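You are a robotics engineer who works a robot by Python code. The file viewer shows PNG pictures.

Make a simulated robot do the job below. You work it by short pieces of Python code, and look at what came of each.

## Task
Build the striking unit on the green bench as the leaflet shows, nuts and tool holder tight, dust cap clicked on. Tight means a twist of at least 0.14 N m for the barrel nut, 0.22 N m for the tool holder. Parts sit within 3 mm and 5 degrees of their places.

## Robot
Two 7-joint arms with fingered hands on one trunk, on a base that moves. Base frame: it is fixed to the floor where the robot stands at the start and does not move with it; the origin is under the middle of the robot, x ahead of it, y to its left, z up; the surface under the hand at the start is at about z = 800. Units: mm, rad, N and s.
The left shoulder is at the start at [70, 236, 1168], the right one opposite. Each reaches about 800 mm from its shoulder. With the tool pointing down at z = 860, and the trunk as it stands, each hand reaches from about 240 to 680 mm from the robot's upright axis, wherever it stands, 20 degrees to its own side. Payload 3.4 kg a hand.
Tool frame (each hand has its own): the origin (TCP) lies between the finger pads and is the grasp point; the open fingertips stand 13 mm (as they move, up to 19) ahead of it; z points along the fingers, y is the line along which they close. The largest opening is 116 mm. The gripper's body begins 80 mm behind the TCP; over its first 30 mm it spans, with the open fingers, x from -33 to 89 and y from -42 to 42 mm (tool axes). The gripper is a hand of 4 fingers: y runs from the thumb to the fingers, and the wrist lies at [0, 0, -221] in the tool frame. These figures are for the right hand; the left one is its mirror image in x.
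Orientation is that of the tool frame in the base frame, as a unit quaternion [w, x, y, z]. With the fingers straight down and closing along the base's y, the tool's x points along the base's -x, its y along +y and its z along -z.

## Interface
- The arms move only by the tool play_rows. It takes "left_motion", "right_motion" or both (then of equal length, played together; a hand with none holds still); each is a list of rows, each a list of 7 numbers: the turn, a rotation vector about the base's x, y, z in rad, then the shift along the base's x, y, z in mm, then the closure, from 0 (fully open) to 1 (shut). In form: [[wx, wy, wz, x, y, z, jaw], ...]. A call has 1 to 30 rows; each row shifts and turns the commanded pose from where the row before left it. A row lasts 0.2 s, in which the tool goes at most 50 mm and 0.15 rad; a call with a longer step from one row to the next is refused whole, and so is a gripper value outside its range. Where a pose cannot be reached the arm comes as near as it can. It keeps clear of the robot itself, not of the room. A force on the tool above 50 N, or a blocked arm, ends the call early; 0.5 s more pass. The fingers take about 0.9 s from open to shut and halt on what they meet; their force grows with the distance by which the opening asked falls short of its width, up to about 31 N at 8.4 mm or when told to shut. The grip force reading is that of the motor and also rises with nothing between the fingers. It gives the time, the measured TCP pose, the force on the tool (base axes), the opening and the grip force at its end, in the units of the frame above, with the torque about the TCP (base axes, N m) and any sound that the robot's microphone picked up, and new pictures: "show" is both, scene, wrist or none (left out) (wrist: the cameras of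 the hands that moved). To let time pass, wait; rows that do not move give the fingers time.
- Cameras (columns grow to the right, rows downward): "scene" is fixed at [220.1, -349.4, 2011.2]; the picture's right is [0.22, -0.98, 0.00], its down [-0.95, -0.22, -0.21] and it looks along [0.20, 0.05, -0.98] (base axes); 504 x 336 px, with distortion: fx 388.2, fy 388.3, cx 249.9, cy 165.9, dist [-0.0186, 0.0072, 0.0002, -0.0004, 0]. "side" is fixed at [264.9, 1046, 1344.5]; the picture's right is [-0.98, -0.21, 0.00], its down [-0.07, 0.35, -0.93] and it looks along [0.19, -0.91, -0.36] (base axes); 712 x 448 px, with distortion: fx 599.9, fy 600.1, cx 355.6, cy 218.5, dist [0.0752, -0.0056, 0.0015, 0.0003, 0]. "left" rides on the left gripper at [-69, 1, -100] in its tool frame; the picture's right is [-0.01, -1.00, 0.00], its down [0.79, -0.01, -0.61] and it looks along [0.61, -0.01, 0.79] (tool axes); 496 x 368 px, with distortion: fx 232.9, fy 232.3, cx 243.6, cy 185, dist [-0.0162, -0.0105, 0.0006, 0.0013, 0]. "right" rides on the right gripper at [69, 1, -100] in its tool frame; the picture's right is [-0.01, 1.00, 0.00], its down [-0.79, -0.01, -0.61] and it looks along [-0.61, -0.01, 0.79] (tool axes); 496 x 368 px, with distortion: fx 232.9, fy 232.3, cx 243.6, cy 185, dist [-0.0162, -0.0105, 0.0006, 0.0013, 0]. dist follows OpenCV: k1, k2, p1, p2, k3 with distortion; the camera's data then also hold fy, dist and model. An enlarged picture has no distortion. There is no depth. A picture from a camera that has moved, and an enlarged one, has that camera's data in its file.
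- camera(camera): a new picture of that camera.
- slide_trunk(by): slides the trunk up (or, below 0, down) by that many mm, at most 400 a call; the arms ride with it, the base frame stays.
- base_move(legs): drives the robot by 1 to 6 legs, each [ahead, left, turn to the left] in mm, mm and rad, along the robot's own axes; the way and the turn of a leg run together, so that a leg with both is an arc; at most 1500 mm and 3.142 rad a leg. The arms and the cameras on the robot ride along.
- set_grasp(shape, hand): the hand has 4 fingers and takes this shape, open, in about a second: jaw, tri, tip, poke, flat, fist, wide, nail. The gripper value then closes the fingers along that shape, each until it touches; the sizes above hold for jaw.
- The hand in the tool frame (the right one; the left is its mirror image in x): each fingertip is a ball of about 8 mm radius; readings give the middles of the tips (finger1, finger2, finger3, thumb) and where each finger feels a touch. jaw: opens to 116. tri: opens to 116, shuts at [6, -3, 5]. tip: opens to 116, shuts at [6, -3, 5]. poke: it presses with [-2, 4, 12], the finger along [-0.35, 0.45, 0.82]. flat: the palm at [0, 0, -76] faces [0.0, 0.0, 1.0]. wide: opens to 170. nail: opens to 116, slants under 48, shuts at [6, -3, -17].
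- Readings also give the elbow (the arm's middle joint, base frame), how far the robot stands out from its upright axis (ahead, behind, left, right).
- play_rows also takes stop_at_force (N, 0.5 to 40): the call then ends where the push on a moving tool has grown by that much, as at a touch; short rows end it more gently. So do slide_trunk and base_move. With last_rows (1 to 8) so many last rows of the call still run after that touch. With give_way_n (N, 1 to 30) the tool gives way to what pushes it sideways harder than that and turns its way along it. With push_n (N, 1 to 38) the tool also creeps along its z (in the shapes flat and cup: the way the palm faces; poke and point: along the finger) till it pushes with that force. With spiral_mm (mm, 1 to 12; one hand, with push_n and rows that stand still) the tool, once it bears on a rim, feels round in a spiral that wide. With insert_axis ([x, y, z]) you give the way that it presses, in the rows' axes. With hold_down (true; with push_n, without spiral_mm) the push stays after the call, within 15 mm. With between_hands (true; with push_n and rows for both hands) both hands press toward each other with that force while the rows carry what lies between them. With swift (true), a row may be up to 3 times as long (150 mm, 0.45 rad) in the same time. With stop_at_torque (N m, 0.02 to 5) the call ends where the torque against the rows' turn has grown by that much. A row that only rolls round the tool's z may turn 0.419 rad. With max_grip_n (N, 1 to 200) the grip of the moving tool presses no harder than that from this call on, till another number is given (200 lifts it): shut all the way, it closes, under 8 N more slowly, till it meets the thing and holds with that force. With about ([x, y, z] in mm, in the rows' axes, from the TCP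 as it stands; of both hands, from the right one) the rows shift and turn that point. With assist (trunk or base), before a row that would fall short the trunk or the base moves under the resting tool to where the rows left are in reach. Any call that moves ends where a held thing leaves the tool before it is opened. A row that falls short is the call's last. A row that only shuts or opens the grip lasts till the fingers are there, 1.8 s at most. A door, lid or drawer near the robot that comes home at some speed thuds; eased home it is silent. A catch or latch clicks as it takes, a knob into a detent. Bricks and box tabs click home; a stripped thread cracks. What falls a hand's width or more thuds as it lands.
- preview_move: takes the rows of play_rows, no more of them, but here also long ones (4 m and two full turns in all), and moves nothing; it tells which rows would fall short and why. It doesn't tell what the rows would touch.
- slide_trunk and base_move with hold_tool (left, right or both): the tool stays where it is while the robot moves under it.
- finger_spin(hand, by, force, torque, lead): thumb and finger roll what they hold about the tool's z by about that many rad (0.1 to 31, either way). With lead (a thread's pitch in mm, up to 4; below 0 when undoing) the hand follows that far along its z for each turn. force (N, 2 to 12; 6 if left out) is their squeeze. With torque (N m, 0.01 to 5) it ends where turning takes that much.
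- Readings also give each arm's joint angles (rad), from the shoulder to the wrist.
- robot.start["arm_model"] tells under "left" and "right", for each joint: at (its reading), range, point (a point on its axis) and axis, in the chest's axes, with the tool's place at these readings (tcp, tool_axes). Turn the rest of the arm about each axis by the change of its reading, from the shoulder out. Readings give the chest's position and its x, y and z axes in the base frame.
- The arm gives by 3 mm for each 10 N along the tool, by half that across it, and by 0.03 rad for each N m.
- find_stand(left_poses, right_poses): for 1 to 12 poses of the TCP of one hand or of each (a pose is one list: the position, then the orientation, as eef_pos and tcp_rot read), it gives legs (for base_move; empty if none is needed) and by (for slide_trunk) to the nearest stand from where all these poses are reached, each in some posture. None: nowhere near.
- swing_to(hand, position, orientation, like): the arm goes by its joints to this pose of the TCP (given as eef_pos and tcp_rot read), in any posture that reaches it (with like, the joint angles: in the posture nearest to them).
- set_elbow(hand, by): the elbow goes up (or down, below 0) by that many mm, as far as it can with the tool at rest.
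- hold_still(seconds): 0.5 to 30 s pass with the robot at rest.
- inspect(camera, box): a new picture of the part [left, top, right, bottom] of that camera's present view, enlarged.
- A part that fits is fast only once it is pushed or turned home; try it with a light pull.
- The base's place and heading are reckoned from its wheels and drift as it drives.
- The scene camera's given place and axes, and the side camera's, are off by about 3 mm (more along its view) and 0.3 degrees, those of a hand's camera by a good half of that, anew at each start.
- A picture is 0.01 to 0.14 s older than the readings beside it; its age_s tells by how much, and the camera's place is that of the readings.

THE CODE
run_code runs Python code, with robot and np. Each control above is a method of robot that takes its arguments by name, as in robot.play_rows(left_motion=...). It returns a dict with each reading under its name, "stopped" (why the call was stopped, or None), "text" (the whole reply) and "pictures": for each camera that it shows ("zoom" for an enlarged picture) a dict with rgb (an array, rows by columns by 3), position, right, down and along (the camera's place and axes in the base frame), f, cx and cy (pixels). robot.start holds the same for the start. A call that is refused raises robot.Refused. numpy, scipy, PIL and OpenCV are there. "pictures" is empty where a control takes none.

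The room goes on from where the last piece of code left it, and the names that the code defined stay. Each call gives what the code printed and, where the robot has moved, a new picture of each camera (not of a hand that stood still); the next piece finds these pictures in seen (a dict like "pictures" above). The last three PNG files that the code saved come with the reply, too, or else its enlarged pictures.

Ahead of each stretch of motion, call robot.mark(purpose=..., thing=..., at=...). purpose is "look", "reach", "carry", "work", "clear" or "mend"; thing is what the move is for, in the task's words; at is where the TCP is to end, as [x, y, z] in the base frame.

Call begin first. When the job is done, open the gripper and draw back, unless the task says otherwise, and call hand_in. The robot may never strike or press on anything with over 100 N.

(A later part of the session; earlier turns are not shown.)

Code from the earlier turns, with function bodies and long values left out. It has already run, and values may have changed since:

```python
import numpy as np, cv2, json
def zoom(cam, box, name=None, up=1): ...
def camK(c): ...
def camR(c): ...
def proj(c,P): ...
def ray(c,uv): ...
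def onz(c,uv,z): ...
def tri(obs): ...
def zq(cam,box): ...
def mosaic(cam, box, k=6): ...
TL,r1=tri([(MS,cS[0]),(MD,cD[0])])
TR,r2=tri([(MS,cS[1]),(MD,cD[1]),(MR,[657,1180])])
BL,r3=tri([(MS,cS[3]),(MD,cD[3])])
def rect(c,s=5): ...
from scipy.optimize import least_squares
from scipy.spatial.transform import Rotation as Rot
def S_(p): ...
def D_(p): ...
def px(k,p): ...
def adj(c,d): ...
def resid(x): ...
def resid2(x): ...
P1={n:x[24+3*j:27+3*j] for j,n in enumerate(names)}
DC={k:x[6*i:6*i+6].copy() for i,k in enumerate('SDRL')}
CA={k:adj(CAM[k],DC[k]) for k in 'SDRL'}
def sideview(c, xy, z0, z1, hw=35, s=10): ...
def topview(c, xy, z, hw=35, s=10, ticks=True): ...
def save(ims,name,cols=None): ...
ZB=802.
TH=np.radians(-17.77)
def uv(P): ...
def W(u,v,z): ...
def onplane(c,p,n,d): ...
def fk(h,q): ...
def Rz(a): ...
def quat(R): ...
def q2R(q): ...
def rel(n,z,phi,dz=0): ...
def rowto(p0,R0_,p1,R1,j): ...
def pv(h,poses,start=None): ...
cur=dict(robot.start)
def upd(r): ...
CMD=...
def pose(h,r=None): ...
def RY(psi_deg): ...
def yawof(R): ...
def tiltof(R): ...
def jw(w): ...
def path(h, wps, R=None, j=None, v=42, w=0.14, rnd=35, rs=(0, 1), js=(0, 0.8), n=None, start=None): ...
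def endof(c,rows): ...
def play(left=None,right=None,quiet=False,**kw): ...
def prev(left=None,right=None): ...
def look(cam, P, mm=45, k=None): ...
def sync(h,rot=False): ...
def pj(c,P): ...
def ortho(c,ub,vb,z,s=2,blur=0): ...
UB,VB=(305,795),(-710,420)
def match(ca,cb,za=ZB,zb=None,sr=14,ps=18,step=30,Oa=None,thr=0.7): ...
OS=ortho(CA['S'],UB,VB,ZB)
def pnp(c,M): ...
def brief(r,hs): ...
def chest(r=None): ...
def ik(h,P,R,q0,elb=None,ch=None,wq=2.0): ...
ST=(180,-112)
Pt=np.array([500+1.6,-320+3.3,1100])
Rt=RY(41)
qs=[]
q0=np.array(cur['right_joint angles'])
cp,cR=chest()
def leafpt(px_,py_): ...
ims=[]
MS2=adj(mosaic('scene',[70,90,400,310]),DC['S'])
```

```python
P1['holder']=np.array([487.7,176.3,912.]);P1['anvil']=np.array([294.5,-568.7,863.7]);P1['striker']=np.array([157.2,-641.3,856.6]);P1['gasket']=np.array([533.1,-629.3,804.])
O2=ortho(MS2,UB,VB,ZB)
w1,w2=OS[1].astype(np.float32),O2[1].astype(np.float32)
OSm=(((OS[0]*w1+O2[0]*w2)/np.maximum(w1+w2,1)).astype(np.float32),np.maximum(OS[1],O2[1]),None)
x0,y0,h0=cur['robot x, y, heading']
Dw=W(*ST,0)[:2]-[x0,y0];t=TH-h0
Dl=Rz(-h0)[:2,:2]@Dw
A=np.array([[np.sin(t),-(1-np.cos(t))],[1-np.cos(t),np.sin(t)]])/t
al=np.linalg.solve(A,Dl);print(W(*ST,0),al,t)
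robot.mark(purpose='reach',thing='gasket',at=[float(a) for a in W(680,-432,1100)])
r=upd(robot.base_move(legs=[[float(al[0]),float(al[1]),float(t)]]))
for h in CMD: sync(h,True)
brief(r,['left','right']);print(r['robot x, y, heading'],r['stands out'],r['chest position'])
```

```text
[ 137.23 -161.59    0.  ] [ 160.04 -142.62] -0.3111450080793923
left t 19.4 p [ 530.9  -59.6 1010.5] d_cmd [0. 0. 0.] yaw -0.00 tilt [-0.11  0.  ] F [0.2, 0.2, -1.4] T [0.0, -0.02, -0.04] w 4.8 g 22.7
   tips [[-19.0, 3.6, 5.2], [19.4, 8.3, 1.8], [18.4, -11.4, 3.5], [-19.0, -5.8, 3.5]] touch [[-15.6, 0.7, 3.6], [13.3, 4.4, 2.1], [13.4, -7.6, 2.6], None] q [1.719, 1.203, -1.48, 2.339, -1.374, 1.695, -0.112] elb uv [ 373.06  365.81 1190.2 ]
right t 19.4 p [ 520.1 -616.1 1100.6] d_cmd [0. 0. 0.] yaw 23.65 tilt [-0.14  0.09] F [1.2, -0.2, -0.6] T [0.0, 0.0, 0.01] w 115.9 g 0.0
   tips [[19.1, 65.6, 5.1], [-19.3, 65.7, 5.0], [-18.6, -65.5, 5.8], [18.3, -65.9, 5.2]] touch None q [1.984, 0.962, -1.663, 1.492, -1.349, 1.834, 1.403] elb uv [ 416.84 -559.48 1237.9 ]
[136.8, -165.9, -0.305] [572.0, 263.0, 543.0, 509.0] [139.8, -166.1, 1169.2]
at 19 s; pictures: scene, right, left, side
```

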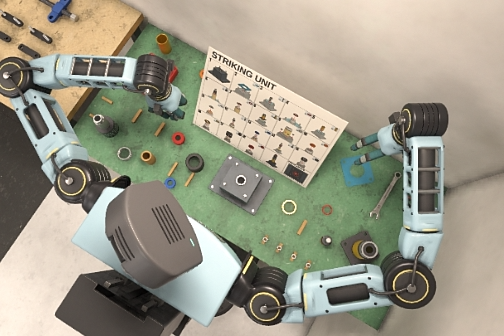

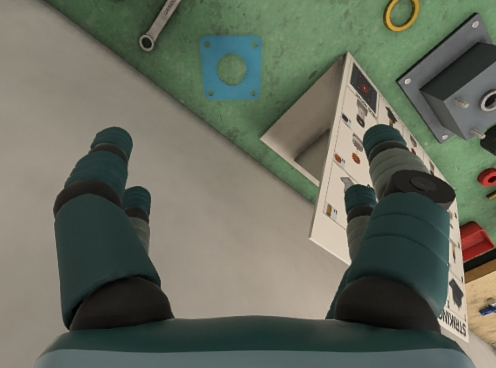

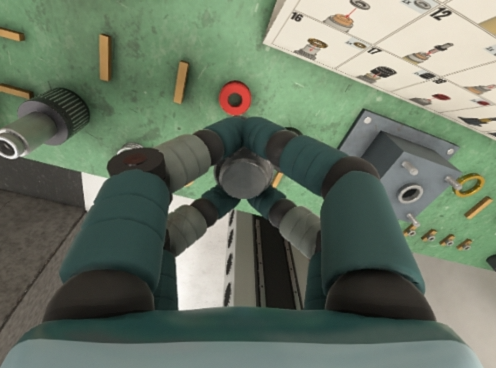

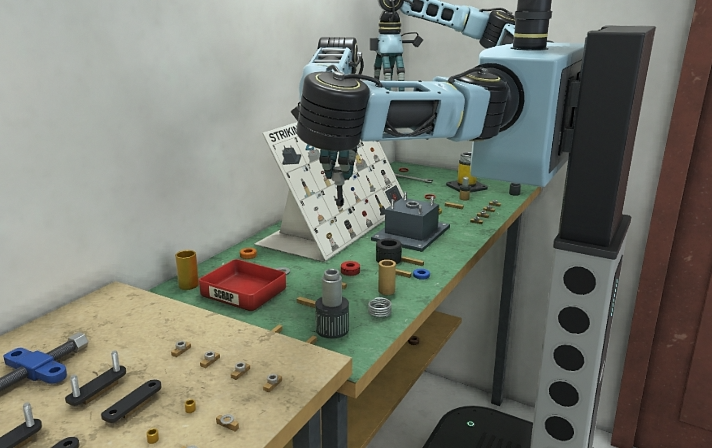

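```python
def reg(c,d0=np.zeros(6),sr=20):
    d=d0.copy()
    for s in(sr,5,4):
        M=match(CA['S'],adj(c,d),Oa=OSm,sr=s,step=24)
        if len(M)<6: print('few matches',len(M));return None
        f=lambda x:(pj(adj(c,x),M[:,:3])[0]-M[:,3:]).ravel()
        so=least_squares(f,d,loss='cauchy',f_scale=0.6,x_scale=[1,1,1,.003,.003,.003]);d=so.x
    e=np.median(np.abs(so.fun));cov=np.linalg.inv(so.jac.T@so.jac)*(1.5*e)**2
    print('reg',len(M),'dp',d[:3],'dr',np.degrees(d[3:]),'res %.2f'%e,'sd',np.sqrt(np.diag(cov))[:3])
    return d
mr=mosaic('right',[0,0,496,245],k=3);mr['tcp']=pose('right');ml=mosaic('left',[0,0,496,245],k=3);ml['tcp']=pose('left')
dr=reg(mr);dl=reg(ml)
print(mr['position'],ml['position'])
save(np.zeros((8,8,3),np.uint8),'a.png')
```

```text
reg 198 dp [ 0.07  1.43 -0.06] dr [0.11 0.11 0.05] res 0.08 sd [0.07 0.02 0.02]
reg 207 dp [-1.89  2.65  0.55] dr [0.02 0.22 0.23] res 0.10 sd [0.04 0.02 0.02]
[ 457.6 -644.6 1200.6] [ 600.2  -61.8 1110.3]
at 19 s; pictures: a.png
```

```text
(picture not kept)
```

```python
REG=[('right',mr['tcp'],dr),('left',ml['tcp'],dl)]
psi=23.1
yv=Rz(np.radians(psi))@[0,1,0];xv=Rz(np.radians(psi))@[-1,0,0]
pin=P1['gasket']+34.6*yv
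tcp=pin-19*xv-[0,1.5,0]
robot.mark(purpose='reach',thing='gasket',at=[float(tcp[0]),float(tcp[1]),800.])
rows=path('right',[[tcp[0],tcp[1],950],[tcp[0],tcp[1],850]],R=RY(psi),j=jw(34))
if prev(right=rows):
    r=play(right=rows)
    z=look('right',pose('right')[0],60)
    zs=look('scene',pose('right')[0],70)
    save([cv2.resize(z['rgb'],None,fx=1.5,fy=1.5),cv2.resize(zs['rgb'],None,fx=1.5,fy=1.5)],'a.png')
```

```text
preview: ['every row is in reach']
right t 22.6 p [ 535.8 -595.2  847.7] d_cmd [-1.2  -3.68 -2.3 ] yaw 22.96 tilt [0.09 0.14] F [0.2, 0.6, 0.2] T [0.01, 0.01, -0.01] w 34.1 g 0.1
   tips [[19.4, 24.7, -17.0], [-19.2, 24.7, -17.7], [-19.0, -25.0, -16.1], [19.2, -23.9, -17.0]] touch None q [1.58, 0.927, -1.868, 1.557, -1.559, 1.278, 1.491] elb uv [ 438.42 -553.08 1156.  ]
at 23 s; pictures: scene, right, side, a.png
```

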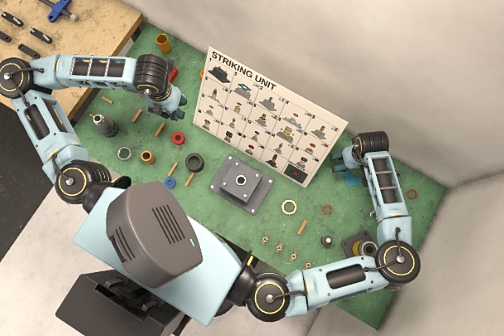

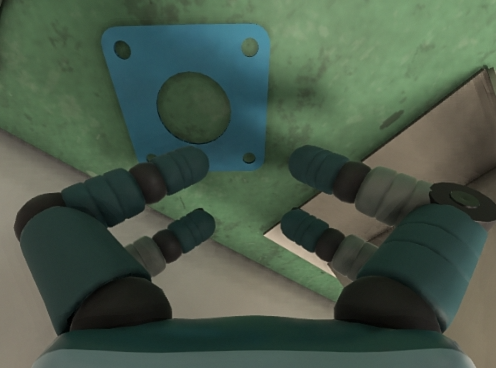

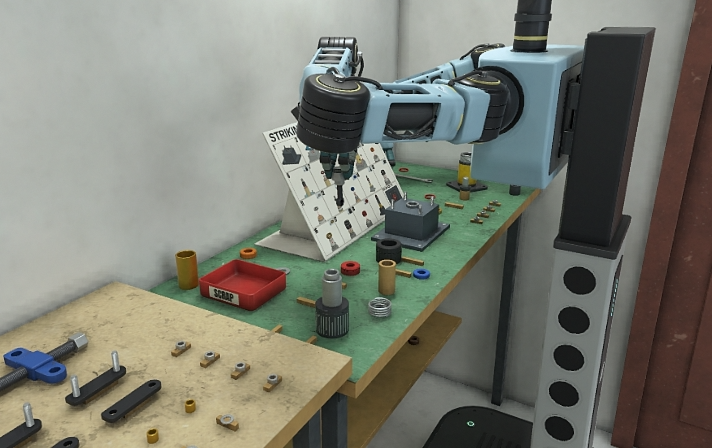

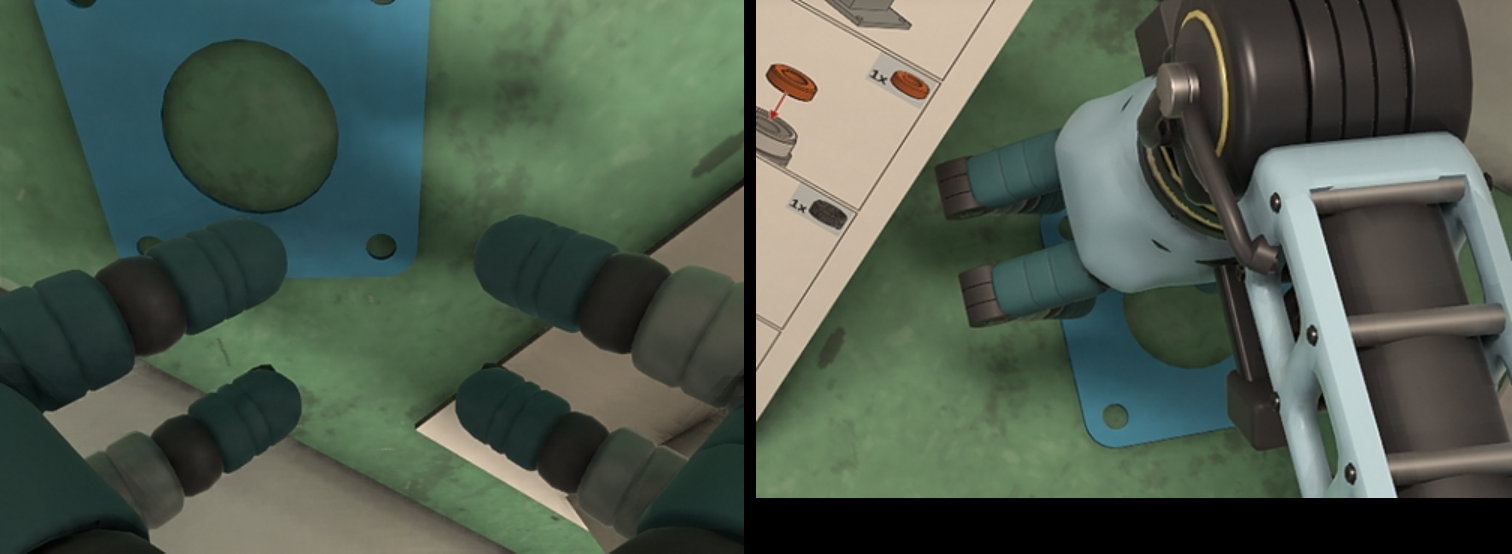

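```python
p,R=pose('right')
z1=look('right',p+R@[-19,-22,-12],10,k=6);z2=look('right',p+R@[19,22,-12],10,k=6);zs=look('side',p+R@[0,0,-17],30,k=6)
def ov(z,pts,col=(255,255,0),up=1.5,gain=1.6):
    im=cv2.resize(np.clip(z['rgb'].astype(float)*gain,0,255).astype(np.uint8),None,fx=up,fy=up,interpolation=cv2.INTER_CUBIC)
    for q in (pj(z,np.array(pts))[0]+0.5)*up-0.5: cv2.circle(im,(int(round(q[0])),int(round(q[1]))),2,col,-1)
    return im
tips=[p+R@np.array(t) for t in cur['right_fingertips']]
pp=tips+[t+R@[0,0,8] for t in tips]
save([ov(z1,pp,gain=2.2),ov(z2,pp,gain=2.2)],'a.png');save(ov(zs,pp,up=2),'b.png')
```

```text
at 23 s; pictures: a.png, b.png
```

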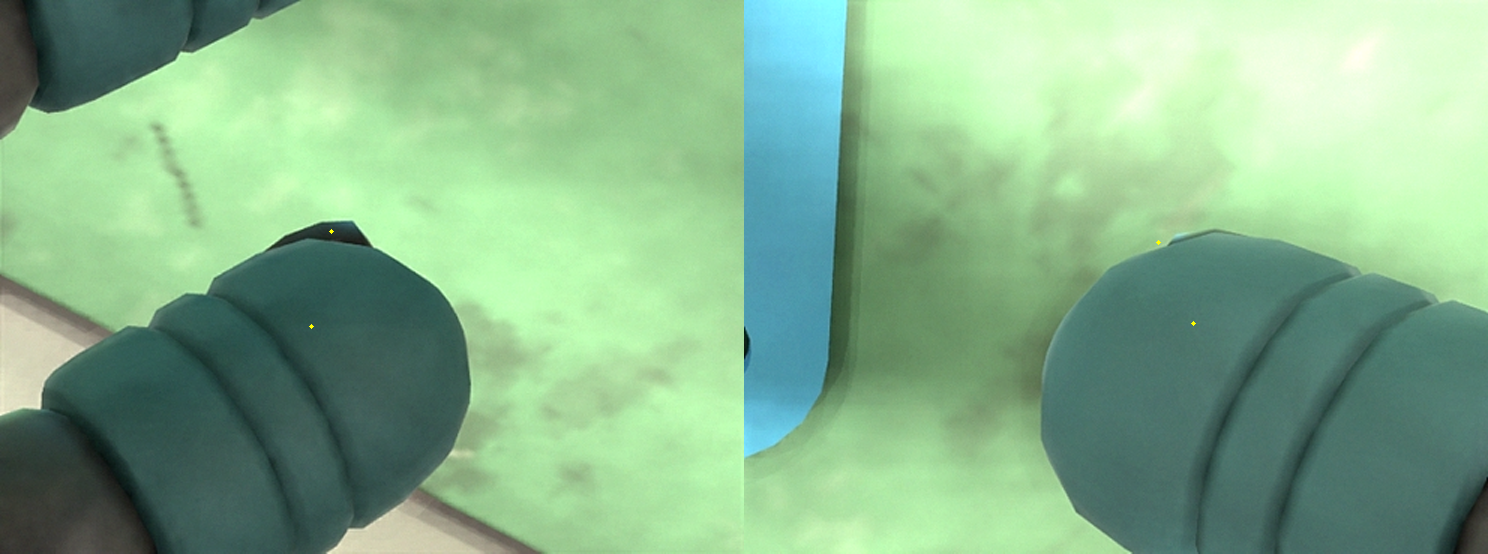

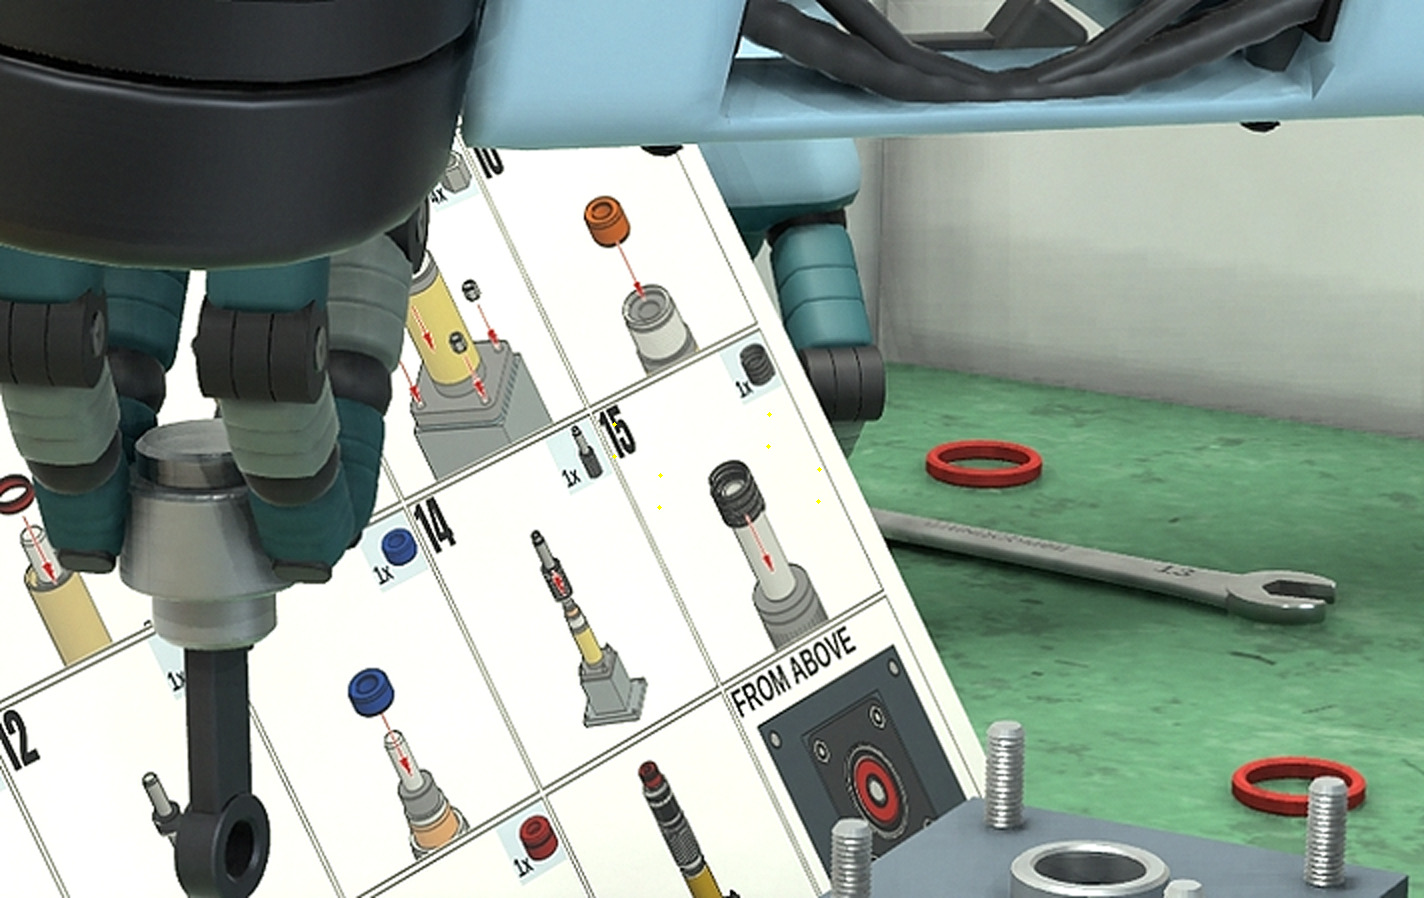

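```python
HE={'right':np.array([0,-1.2,0,0,0,0.]),'left':np.array([0,-0.9,0,0,0,0.])}
def he(c,h):
    R=c['tcp'][1];return adj(c,np.r_[R@HE[h][:3],R@HE[h][3:]])
def snap(h,box=(0,0,496,245),k=3,d0=None):
    m=mosaic(h,list(box),k=k);m['tcp']=pose(h);m['cam']=h
    d=reg(m,np.array([-1,2,0,0,0,0.]) if d0 is None else d0,sr=10)
    if d is not None: REG.append((h,m['tcp'],d,np.array(m['position'])));m['d']=d
    return m
REG=[('right',mr['tcp'],dr,np.array(mr['position'])),('left',ml['tcp'],dl,np.array(ml['position']))]
def edgepts(c,C,r,a0=0,a1=360,n=72,sw=1.0,pol=0,ax=None,ch=None):
    # edge points near a level circle; sw: search half width in mm; pol +1: brighter outside, -1: darker outside
    a=np.radians(np.linspace(a0,a1,n,endpoint=(a1-a0)<360))
    B=np.eye(3) if ax is None else ax
    e=np.cos(a)[:,None]*B[:,0]+np.sin(a)[:,None]*B[:,1]
    ts=np.linspace(-sw,sw,41)
    P=np.array(C)+e[:,None,:]*(r+ts)[None,:,None]
    q=pj(c,P.reshape(-1,3))[0].reshape(n,41,2).astype(np.float32)
    im=cv2.GaussianBlur(c['rgb'].astype(np.float32),(0,0),0.9)
    if ch is not None: im=(im@np.array(ch,np.float32))
    v=cv2.remap(im,q[...,0],q[...,1],cv2.INTER_CUBIC)
    g=np.gradient(v,axis=1)
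    if g.ndim==3: g=np.linalg.norm(g,axis=2) if pol==0 else pol*g.sum(2)
    else: g=np.abs(g) if pol==0 else pol*g
    out=[];H,Wd=im.shape[:2]
    for i in range(n):
        if q[i,:,0].min()<1 or q[i,:,1].min()<1 or q[i,:,0].max()>Wd-2 or q[i,:,1].max()>H-2: continue
        k=g[i].argmax()
        if k in(0,40): continue
        w=np.clip(g[i]-0.6*g[i,k],0,None)*(np.abs(np.arange(41)-k)<=6)
        if w.sum()<=0: continue
        out.append((q[i]*w[:,None]).sum(0)/w.sum())
    return np.array(out).reshape(-1,2)
def fitc(c,C,r,arcs=((0,360),),sw=1.0,pol=0,fixr=False,ch=None,it=2,n=90):
    C=np.array(C,float)
    for k in range(it):
        E=np.vstack([edgepts(c,C,r,a,b,max(6,int(n*(b-a)/360)),sw if k==0 else min(sw,0.6),pol,ch=ch) for a,b in arcs])
        Q=onz(c,E,C[2])[:,:2]
        if fixr:
            o=np.array(c['position'])
            def f(x):
                Qz=o[:2]+(Q-o[:2])*(x[2]-o[2])/(C[2]-o[2]);return np.linalg.norm(Qz-x[:2],axis=1)-r
            s=least_squares(f,C,loss='cauchy',f_scale=0.1);C=s.x.copy()
        else:
            s=least_squares(lambda x:np.linalg.norm(Q-x[:2],axis=1)-x[2],[C[0],C[1],r],loss='cauchy',f_scale=0.1);C[:2]=s.x[:2];r=s.x[2]
    return C,r,float(np.median(np.abs(s.fun)))
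def circ(C,r,n=60,ax=None):
    a=np.linspace(0,2*np.pi,n,endpoint=False);B=np.eye(3) if ax is None else ax
    return np.array(C)+r*(np.cos(a)[:,None]*B[:,0]+np.sin(a)[:,None]*B[:,1])
def draw(z,sets,up=1.5,gain=1.3,crop=None):
    im=cv2.resize(np.clip(z['rgb'].astype(float)*gain,0,255).astype(np.uint8),None,fx=up,fy=up,interpolation=cv2.INTER_CUBIC)
    cols=[(255,255,0),(255,0,255),(0,255,255),(255,128,0),(255,255,255)]
    for k,pts in enumerate(sets):
        for q in (pj(z,np.array(pts))[0]+0.5)*up-0.5: cv2.circle(im,(int(round(q[0]*8)),int(round(q[1]*8))),8,cols[k%5],-1,cv2.LINE_AA,3)
    return im
m=snap('right');cw=adj(m,m['d'])
G=[]
for sx,sy in((1,1),(1,-1),(-1,1)):
    G.append(fitc(cw,P1['gasket']+35*sx*xv+35*sy*yv,4.7,ch=[0,-1,1]))
G.append(fitc(cw,P1['gasket'],23.2,ch=[0,-1,1]));print(G)
save(draw(cw,[circ(g[0],g[1]) for g in G],up=1)[:620,200:950],'a.png')
```

```text
reg 65 dp [0.18 1.98 0.08] dr [0.02 0.03 0.03] res 0.17 sd [0.06 0.06 0.03]
[(array([ 487.21, -610.76,  804.  ]), np.float64(4.554459074819673), 0.021211034795192596), (array([ 514.39, -674.51,  804.  ]), np.float64(4.244999091673055), 0.10871946513157749), (array([ 550.92, -583.6 ,  804.  ]), np.float64(4.146346223871793), 0.10687835251661681), (array([ 532.51, -629.07,  804.  ]), np.float64(22.801115610273133), 0.11028940699767276)]
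at 23 s; pictures: a.png
```

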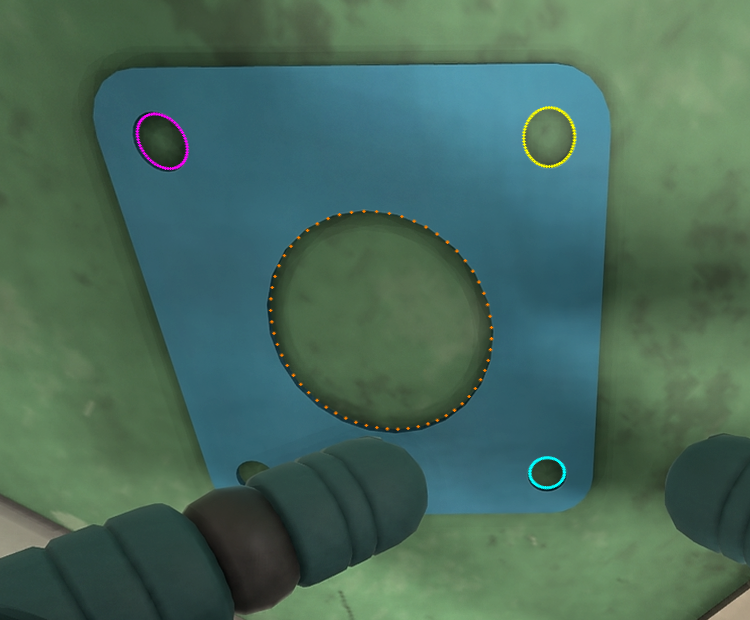

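```python
def Ry_(a): return Rot.from_rotvec([0,np.radians(a),0]).as_matrix()
def Rx_(a): return Rot.from_rotvec([np.radians(a),0,0]).as_matrix()
def off(m):  # world minus reading, near this view
    return m['d'][:3]-m['tcp'][1]@HE[m['cam']][:3]
OFF={'right':off(m)}
print(OFF)
Rg=RY(psi)@Ry_(-7)
pinr=np.array([533.0,-629.2,802])+34.6*yv-OFF['right']
tg=pinr-Rg@[19,0,-9]
sync('right')
rows=path('right',[tg+[0,0,25],tg+[0,0,5]],R=Rg,j=jw(30),v=22,rs=(0,0.7))
r=play(right=rows)
p,R=pose('right');print('pinch',p+R@[19,0,-9],'want',pinr)
z=look('right',p+R@[10,-10,-9],55);save(draw(z,[]),'a.png')
```

```text
{'right': array([-0.29,  3.09,  0.09])}
right t 24.1 p [ 538.7 -589.9  802.1] d_cmd [0.63 2.73 1.8 ] yaw 23.12 tilt [6.56 2.74] F [-0.9, 0.9, -0.3] T [0.01, 0.01, 0.0] w 30.3 g 0.1
   tips [[18.9, 23.1, -16.7], [-19.4, 23.2, -17.8], [-18.8, -23.3, -16.9], [19.1, -23.0, -16.6]] touch None q [1.473, 0.969, -1.874, 1.581, -1.627, 1.063, 1.492] elb uv [ 428.71 -558.19 1139.2 ]
pinch [ 520.33 -597.73  808.67] want [ 519.71 -600.46  801.91]
at 24 s; pictures: scene, right, side, a.png
```

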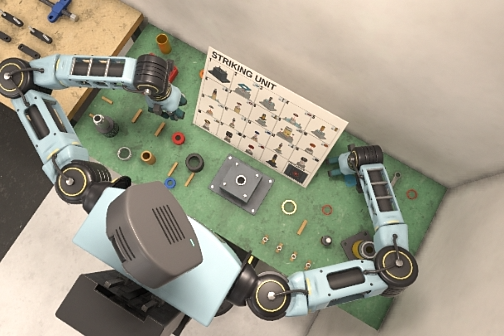

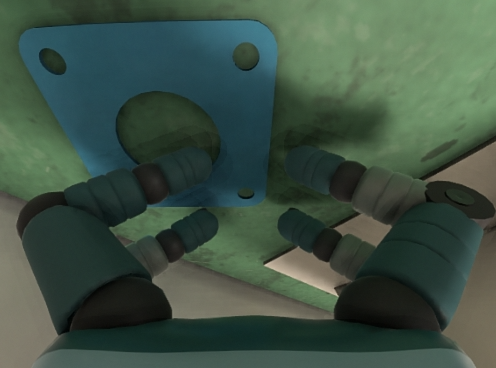

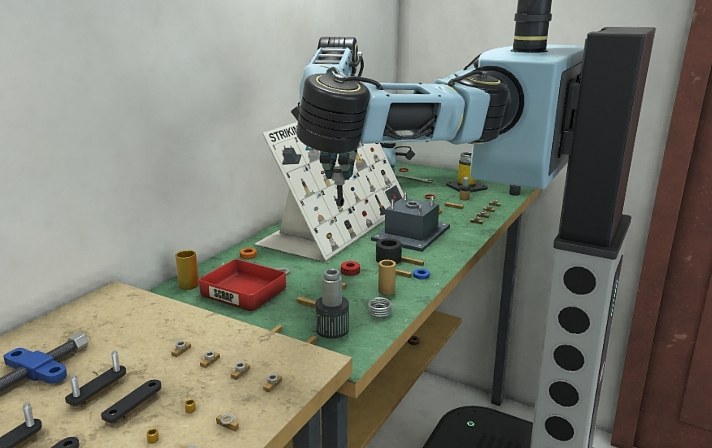

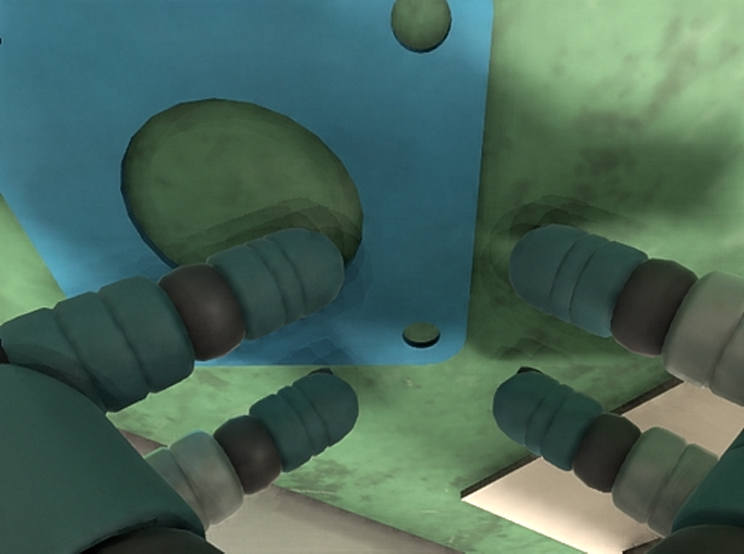

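```python
j=jw(30)
r=play(right=[[0,0,0,-0.4,-1.5,-2,j],[0,0,0,-0.4,-1.2,-1.5,j]],quiet=True)
r=play(right=[[0,0,0,0,0,0,j]]*6,push_n=3)
p,R=pose('right');print('pinch',p+R@[19,0,-9],'want',pinr)
z=look('right',p+R@[10,-10,-9],55);save(draw(z,[]),'a.png')
```

```text
left_mean force: [0.08, 0.2, -0.69]
right_mean force: [-0.13, 0.18, 0.38]
right t 26.3 p [ 537.6 -592.1  793.6] d_cmd [ 0.33  3.23 -3.2 ] yaw 23.12 tilt [6.47 2.61] F [-1.1, -0.5, 3.2] T [-0.03, 0.06, -0.06] w 30.4 g 0.1
   tips [[18.9, 23.1, -16.7], [-19.4, 23.2, -17.8], [-18.8, -23.3, -16.9], [19.1, -23.0, -16.6]] touch [[23.0, 21.0, -7.7], None, None, [23.3, -22.0, -8.1]] q [1.457, 0.965, -1.876, 1.571, -1.63, 1.049, 1.487] elb uv [ 428.78 -560.69 1135.1 ]
pinch [ 519.24 -599.92  800.22] want [ 519.71 -600.46  801.91]
at 26 s; pictures: scene, right, side, a.png
```

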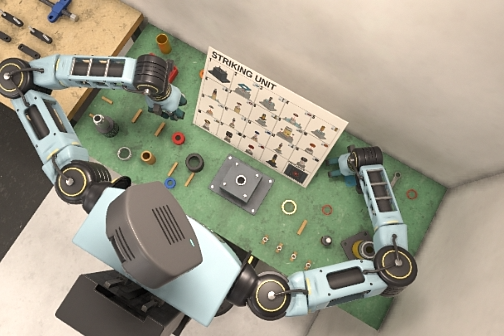

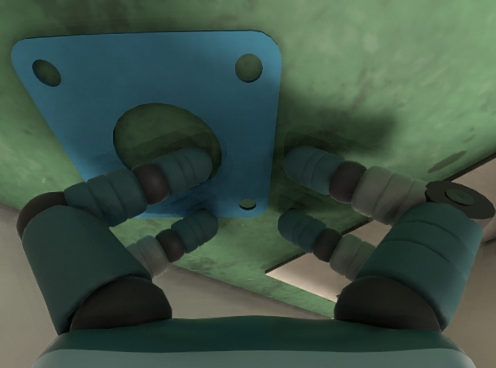

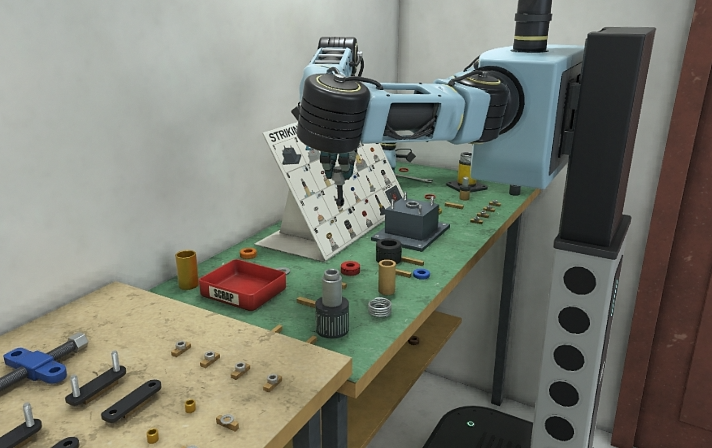

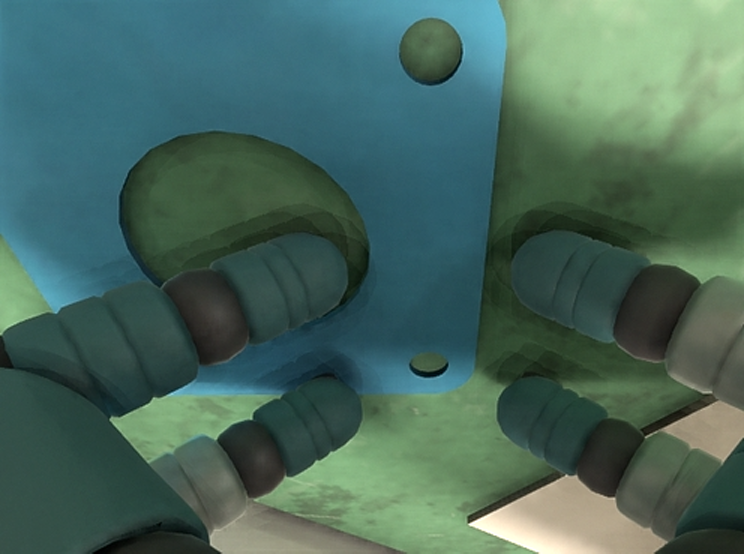

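```python
m=snap('right');print(off(m))
r=play(right=[[0,0,0,0,0,0,1.0]],push_n=3,max_grip_n=5)
p,R=pose('right')
z=look('right',p+R@[10,-10,-9],55);save(draw(z,[]),'a.png')
```

```text
reg 6 dp [1.07 1.27 1.91] dr [0.32 0.72 0.12] res 0.24 sd [0.56 0.36 0.95]
[0.6  2.37 1.9 ]
right t 27.2 p [ 537.9 -592.5  793.9] d_cmd [ 0.63  2.83 -2.9 ] yaw 23.12 tilt [6.47 2.61] F [-0.1, -1.3, 6.2] T [-0.05, 0.11, 0.07] w 9.6 g 0.1
   tips [[18.8, 14.8, -16.1], [-19.5, 13.4, -16.1], [-18.7, -13.2, -17.6], [19.4, -13.1, -17.1]] touch [[20.7, 11.9, -7.9], None, None, [20.5, -10.4, -7.6]] q [1.459, 0.965, -1.876, 1.567, -1.632, 1.051, 1.485] elb uv [ 428.24 -558.34 1135.3 ]
at 27 s; pictures: scene, right, side, a.png
```

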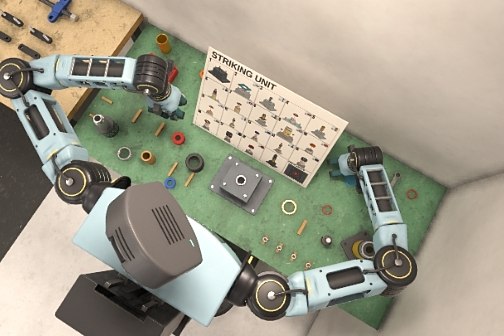

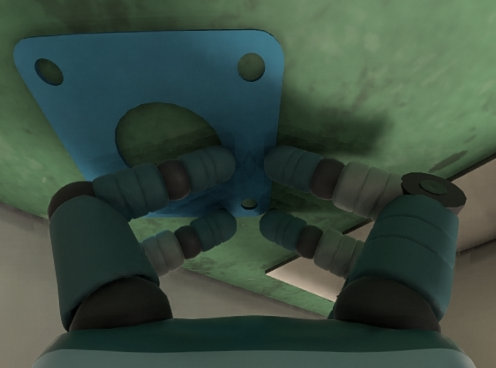

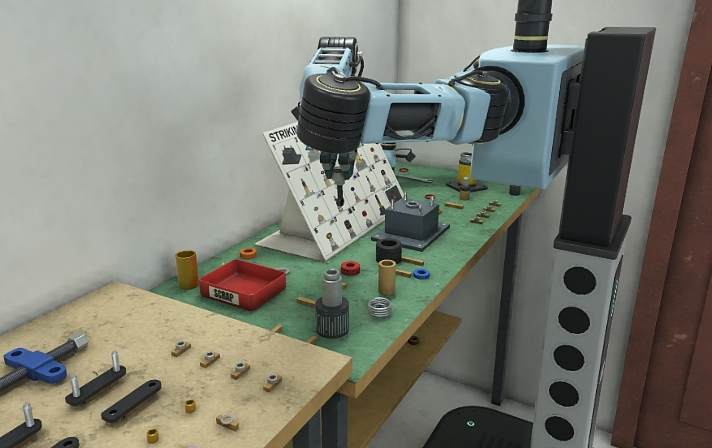

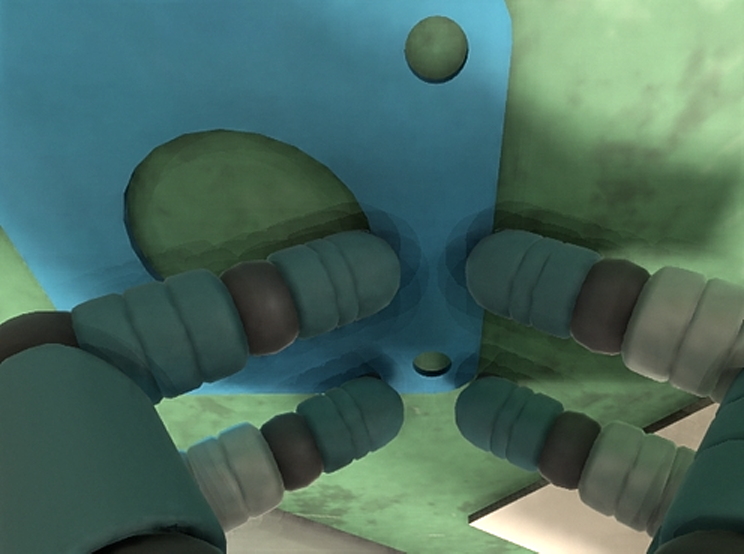

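```python
robot.mark(purpose='carry',thing='gasket',at=[float(a) for a in W(474,-108,910)])
r=play(right=[[0,0,0,0,0,1,1.0],[0,0,0,0,0,3,1.0],[0,0,0,0,0,8,1.0],[0,0,0,0,0,8,1.0]])
p,R=pose('right')
z=look('right',p+R@[10,-10,-9],55);save(draw(z,[]),'a.png')
```

```text
right t 28.6 p [ 537.1 -593.1  812.8] d_cmd [-0.17  2.23 -4.  ] yaw 23.13 tilt [6.58 2.63] F [0.4, -0.2, -0.8] T [0.04, -0.01, -0.04] w 6.5 g 5.1
   tips [[18.8, 14.8, -16.1], [-18.9, 6.9, -19.3], [-18.7, -5.8, -17.9], [19.4, -13.1, -17.1]] touch [[19.8, 11.7, -7.9], None, None, [19.0, -10.3, -9.5]] q [1.489, 0.991, -1.859, 1.607, -1.625, 1.091, 1.494] elb uv [ 424.38 -563.36 1140.4 ]
at 29 s; pictures: scene, right, side, a.png
```

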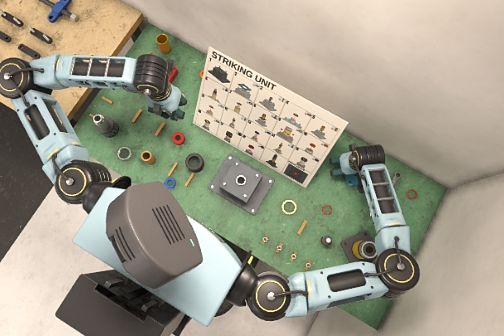

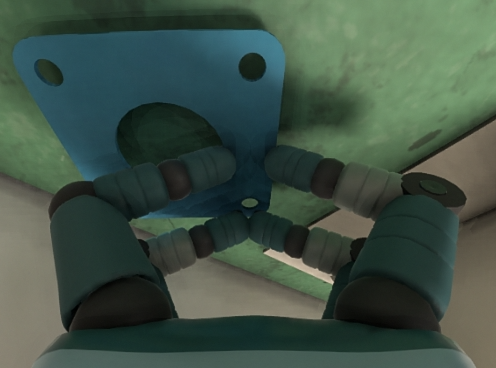

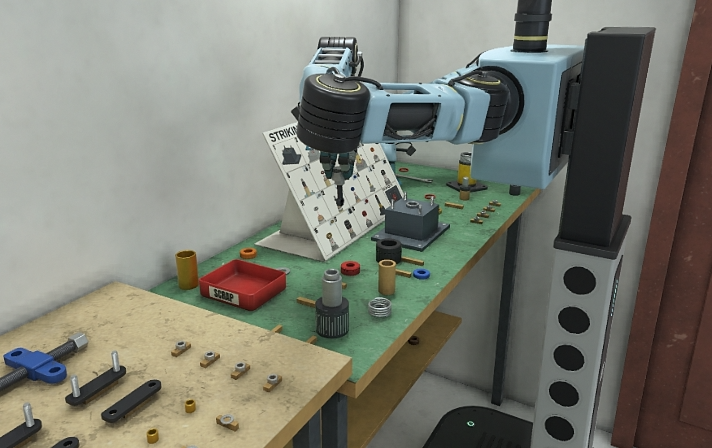

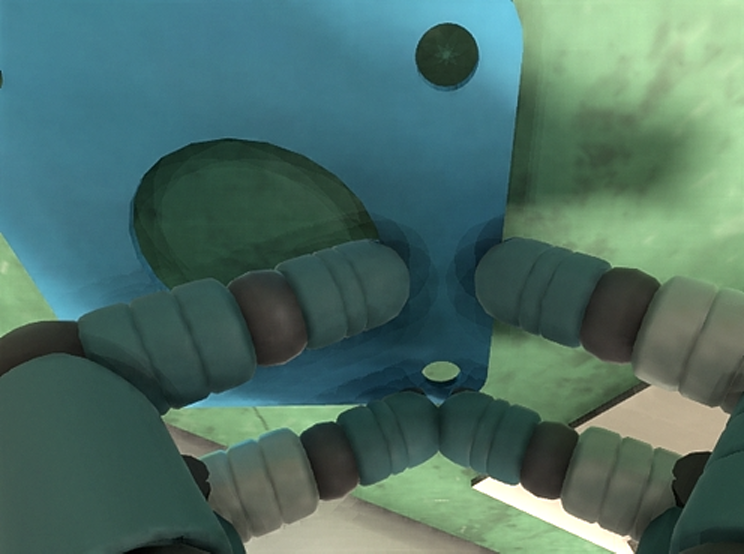

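```python
def edges_along(c,P,N,sw,ch=None,pol=0,sig=1.0):
    ts=np.linspace(-sw,sw,41);n=len(P)
    q=pj(c,(P[:,None,:]+N[:,None,:]*ts[None,:,None]).reshape(-1,3))[0].reshape(n,41,2).astype(np.float32)
    im=cv2.GaussianBlur(c['rgb'].astype(np.float32),(0,0),sig)
    if callable(ch): im=ch(im).astype(np.float32)
    elif ch is not None: im=im@np.array(ch,np.float32)
    v=cv2.remap(im,q[...,0],q[...,1],cv2.INTER_CUBIC);g=np.gradient(v,axis=1)
    if g.ndim==3: g=np.linalg.norm(g,axis=2) if pol==0 else pol*g.sum(2)
    else: g=np.abs(g) if pol==0 else pol*g
    H,Wd=im.shape[:2];idx=[];E=[];S=[]
    for i in range(n):
        if q[i].min()<1 or q[i,:,0].max()>Wd-2 or q[i,:,1].max()>H-2: continue
        k=g[i].argmax()
        if k in(0,40) or g[i,k]<=0: continue
        w=np.clip(g[i]-0.6*g[i,k],0,None)*(np.abs(np.arange(41)-k)<=7)
        idx.append(i);E.append((q[i]*w[:,None]).sum(0)/w.sum());S.append(g[i,k])
    return np.array(idx,int),np.array(E).reshape(-1,2),np.array(S)
def fitpose(views,model,t,R,free=(0,1,2,3,4,5),sws=(2,1,0.6),ch=None,pol=0,prior=None,smin=0.3):
    # model(c,t,R)-> points, normals, tangents in the object's frame
    t=np.array(t,float);t00,R00=t.copy(),R.copy()
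    for sw in sws:
        obs=[]
        for c in views:
            P,N,T=model(c,t,R);Pw,Nw,Tw=P@R.T+t,N@R.T,T@R.T
            i,E,S=edges_along(c,Pw,Nw,sw,ch,pol)
            if len(i)==0: continue
            ok=S>smin*np.percentile(S,70);i,E=i[ok],E[ok]
            a=pj(c,Pw[i])[0];b=pj(c,Pw[i]+0.1*Tw[i])[0]-a;b/=np.linalg.norm(b,axis=1)[:,None]
            obs.append((c,P[i],E,np.stack([-b[:,1],b[:,0]],1)))
        def ap(x):
            d=np.zeros(6);d[list(free)]=x;return t+d[:3],Rot.from_rotvec(d[3:]/50).as_matrix()@R
        def f(x):
            t2,R2=ap(x);e=[((pj(c,P@R2.T+t2)[0]-E)*n).sum(1) for c,P,E,n in obs]
            if prior is not None: e.append(np.r_[t2-t00,np.degrees(Rot.from_matrix(R2@R00.T).as_rotvec())]/np.array(prior)*0.5)
            return np.concatenate(e)
        s=least_squares(f,np.zeros(len(free)),loss='cauchy',f_scale=0.5*max(1,sw));t,R=ap(s.x)
    return t,R,dict(n=len(s.fun),med=round(float(np.median(np.abs(s.fun))),2),inl=round(float(np.mean(np.abs(s.fun)<1)),2))
def ring(cx,cy,r,n,sgn=1):
    a=np.linspace(0,2*np.pi,n,endpoint=False);e=np.stack([np.cos(a),np.sin(a),0*a],1)
    return np.array([cx,cy,0])+r*e,sgn*e,np.stack([-np.sin(a),np.cos(a),0*a],1)
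def gasket_model(c,t,R,th=1.5,hw=46,rb=4.6,rc=23.1):
    L=[ring(0,0,rc,60,-1)]+[ring(35*a,35*b,rb,24,-1) for a in(1,-1) for b in(1,-1)]
    s=np.linspace(-35,35,25)
    for k in range(4):
        Q=Rz(k*np.pi/2);L.append((np.stack([0*s+hw,s,0*s],1)@Q.T,np.tile(Q@[1,0,0],(25,1)),np.tile(Q@[0,1,0],(25,1))))
    P,N,T=[np.vstack([l[i] for l in L]) for i in range(3)]
    cam=R.T@(np.array(c['position'])-t);vis=((cam-P)*N).sum(1)>0
    P[vis,2]-=th
    return P,N,T
blue=lambda im:100*np.log((im[...,2]+8)/(im[...,1]+8))
def hsnap(h,box=(0,0,496,245),k=3):
    m=mosaic(h,list(box),k=k);m['tcp']=pose(h);m['cam']=h;return m
m=hsnap('right',(0,0,330,245));c=he(m,'right');p,R=m['tcp']
t0=p+R@[19,0,-9]-34.6*yv+[0,0,2]
t,Rg_,info=fitpose([c],gasket_model,t0,Rz(np.radians(psi)),sws=(3,1.5,0.8,0.6),ch=blue,pol=-1)
print(info,'centre in tool',R.T@(t-p),'tilt',tiltof(Rg_),'yaw',np.degrees(np.arctan2(Rg_[1,0],Rg_[0,0])))
GT=(R.T@(t-p),R.T@Rg_)
save(draw(c,[gasket_model(c,t,Rg_)[0]@Rg_.T+t],up=1,gain=1.8),'a.png')
```

```text
{'n': 184, 'med': 0.42, 'inl': 0.81} centre in tool [ 17.62 -32.51 -12.44] tilt [-0.71  0.72] yaw 22.88270801456583
at 29 s; pictures: a.png
```

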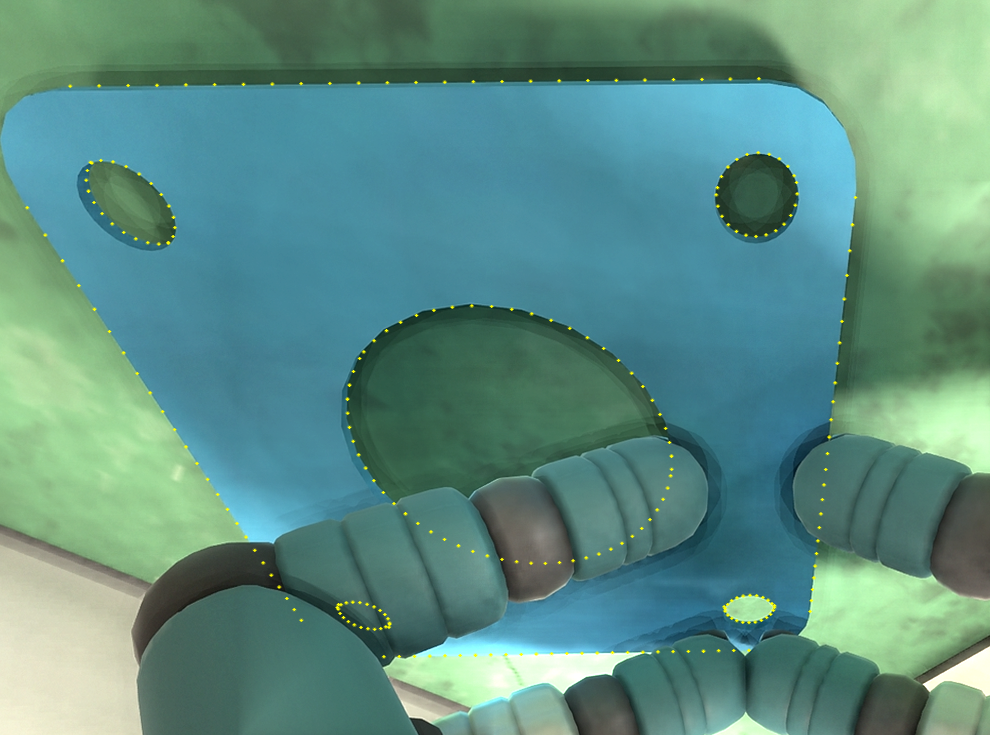

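```python
HE['right']=np.array([0,-1.2,2.2,0,0,0.]);HE['left']=np.array([0,-0.9,2.0,0,0,0.])
GT=(GT[0]+[0,0,2.2],GT[1])
OF=np.array([-0.8,3.0,2.3])   # world minus reading
AX=np.array([407.2,-281.0,0])  # assembly axis, world
def want(objt,objR,inhand):
    Rt=objR@inhand[1].T;return objt-Rt@inhand[0],Rt
tg,Rt=want(AX+[0,0,903]-OF,Rz(TH),GT)
print(tg,uv(tg),tiltof(Rt),yawof(Rt))
p=pose('right')[0];CMD['right']['p']=p+[0,0.5,0.5]
rows=path('right',[p+[0,0,70],W(560,-400,935),W(500,-280,935),tg+[0,0,35],tg],R=Rt,v=36,rs=(0.1,0.8),rnd=50)
print(len(rows))
if prev(right=rows): r=play(right=rows)
```

```text
[ 435.66 -258.54  893.03] [ 493.78 -113.24  893.03] [ 6.63 -1.29] -17.637981947393502
16
preview: ['every row is in reach']
right hand out of reach, approached as far as the arm can: row 12 (row 12: joint 6, 7 at its end (1 is at the shoulder); short by 7.0 mm and 0.017 rad)
right t 32.1 p [ 408.8 -356.5  926.6] d_cmd [-26.86 -97.96  33.57] yaw -15.13 tilt [ 6.58 -0.87] F [0.2, 0.3, 0.3] T [-0.01, -0.03, 0.03] w 6.2 g 5.5
   tips [[18.8, 14.8, -16.1], [-18.7, 7.1, -18.2], [-18.7, -5.8, -17.9], [19.4, -13.1, -17.1]] touch [[18.3, 11.6, -8.3], None, None, [19.0, -10.3, -8.8]] q [0.841, 0.641, -0.995, 2.431, -2.033, 2.014, 3.012] elb uv [ 435.98 -495.69 1020.1 ]
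at 32 s; pictures: scene, right, side
```

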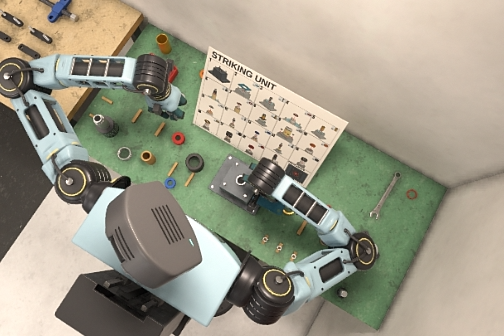

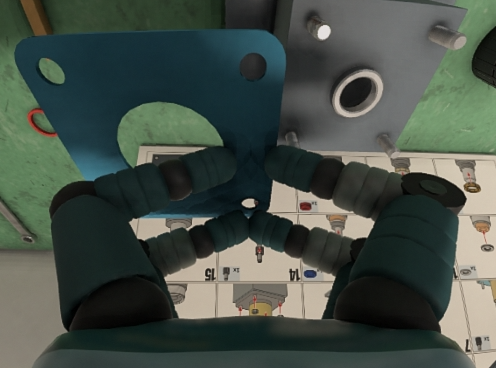

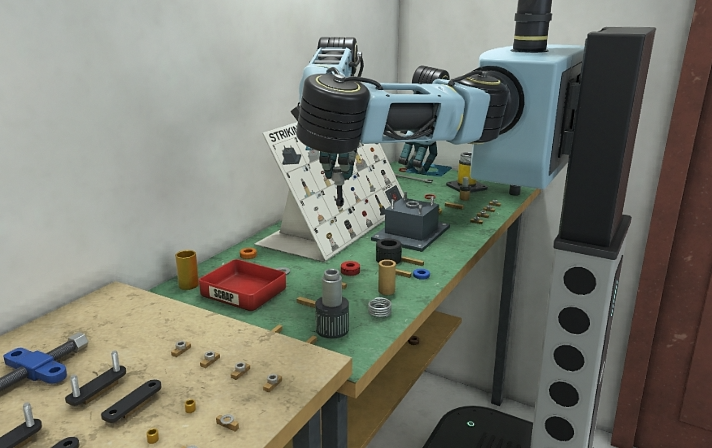

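```python
sync('right',True)
tg,Rt=want(AX+[0,0,903]-OF,Rz(TH+np.pi/2),GT)
print(tg,uv(tg),tiltof(Rt),yawof(Rt))
robot.mark(purpose='carry',thing='gasket',at=[float(a) for a in tg])
rows=path('right',[tg+[0,0,35],tg],R=Rt,v=36,rs=(0.0,0.85),rnd=30)
print(len(rows))
if prev(right=rows): r=play(right=rows)
```

```text
[ 382.54 -256.34  893.03] [ 442.52 -127.36  893.03] [1.29 6.63] 72.36201805260649
14
preview: ['every row is in reach']
right t 35.5 p [ 382.6 -258.1  897.6] d_cmd [ 0.06 -1.76  4.57] yaw 72.42 tilt [1.22 6.85] F [1.0, -0.9, 0.4] T [-0.03, 0.02, -0.02] w 6.5 g 5.1
   tips [[18.1, 14.5, -17.8], [-18.7, 7.1, -18.2], [-18.7, -5.8, -17.9], [19.4, -13.1, -17.1]] touch [[18.1, 11.9, -8.9], None, None, [18.6, -11.2, -7.9]] q [1.147, 0.489, -1.428, 2.344, -1.899, 1.662, 1.792] elb uv [ 487.87 -453.12 1062.1 ]
at 35 s; pictures: scene, right, side
```

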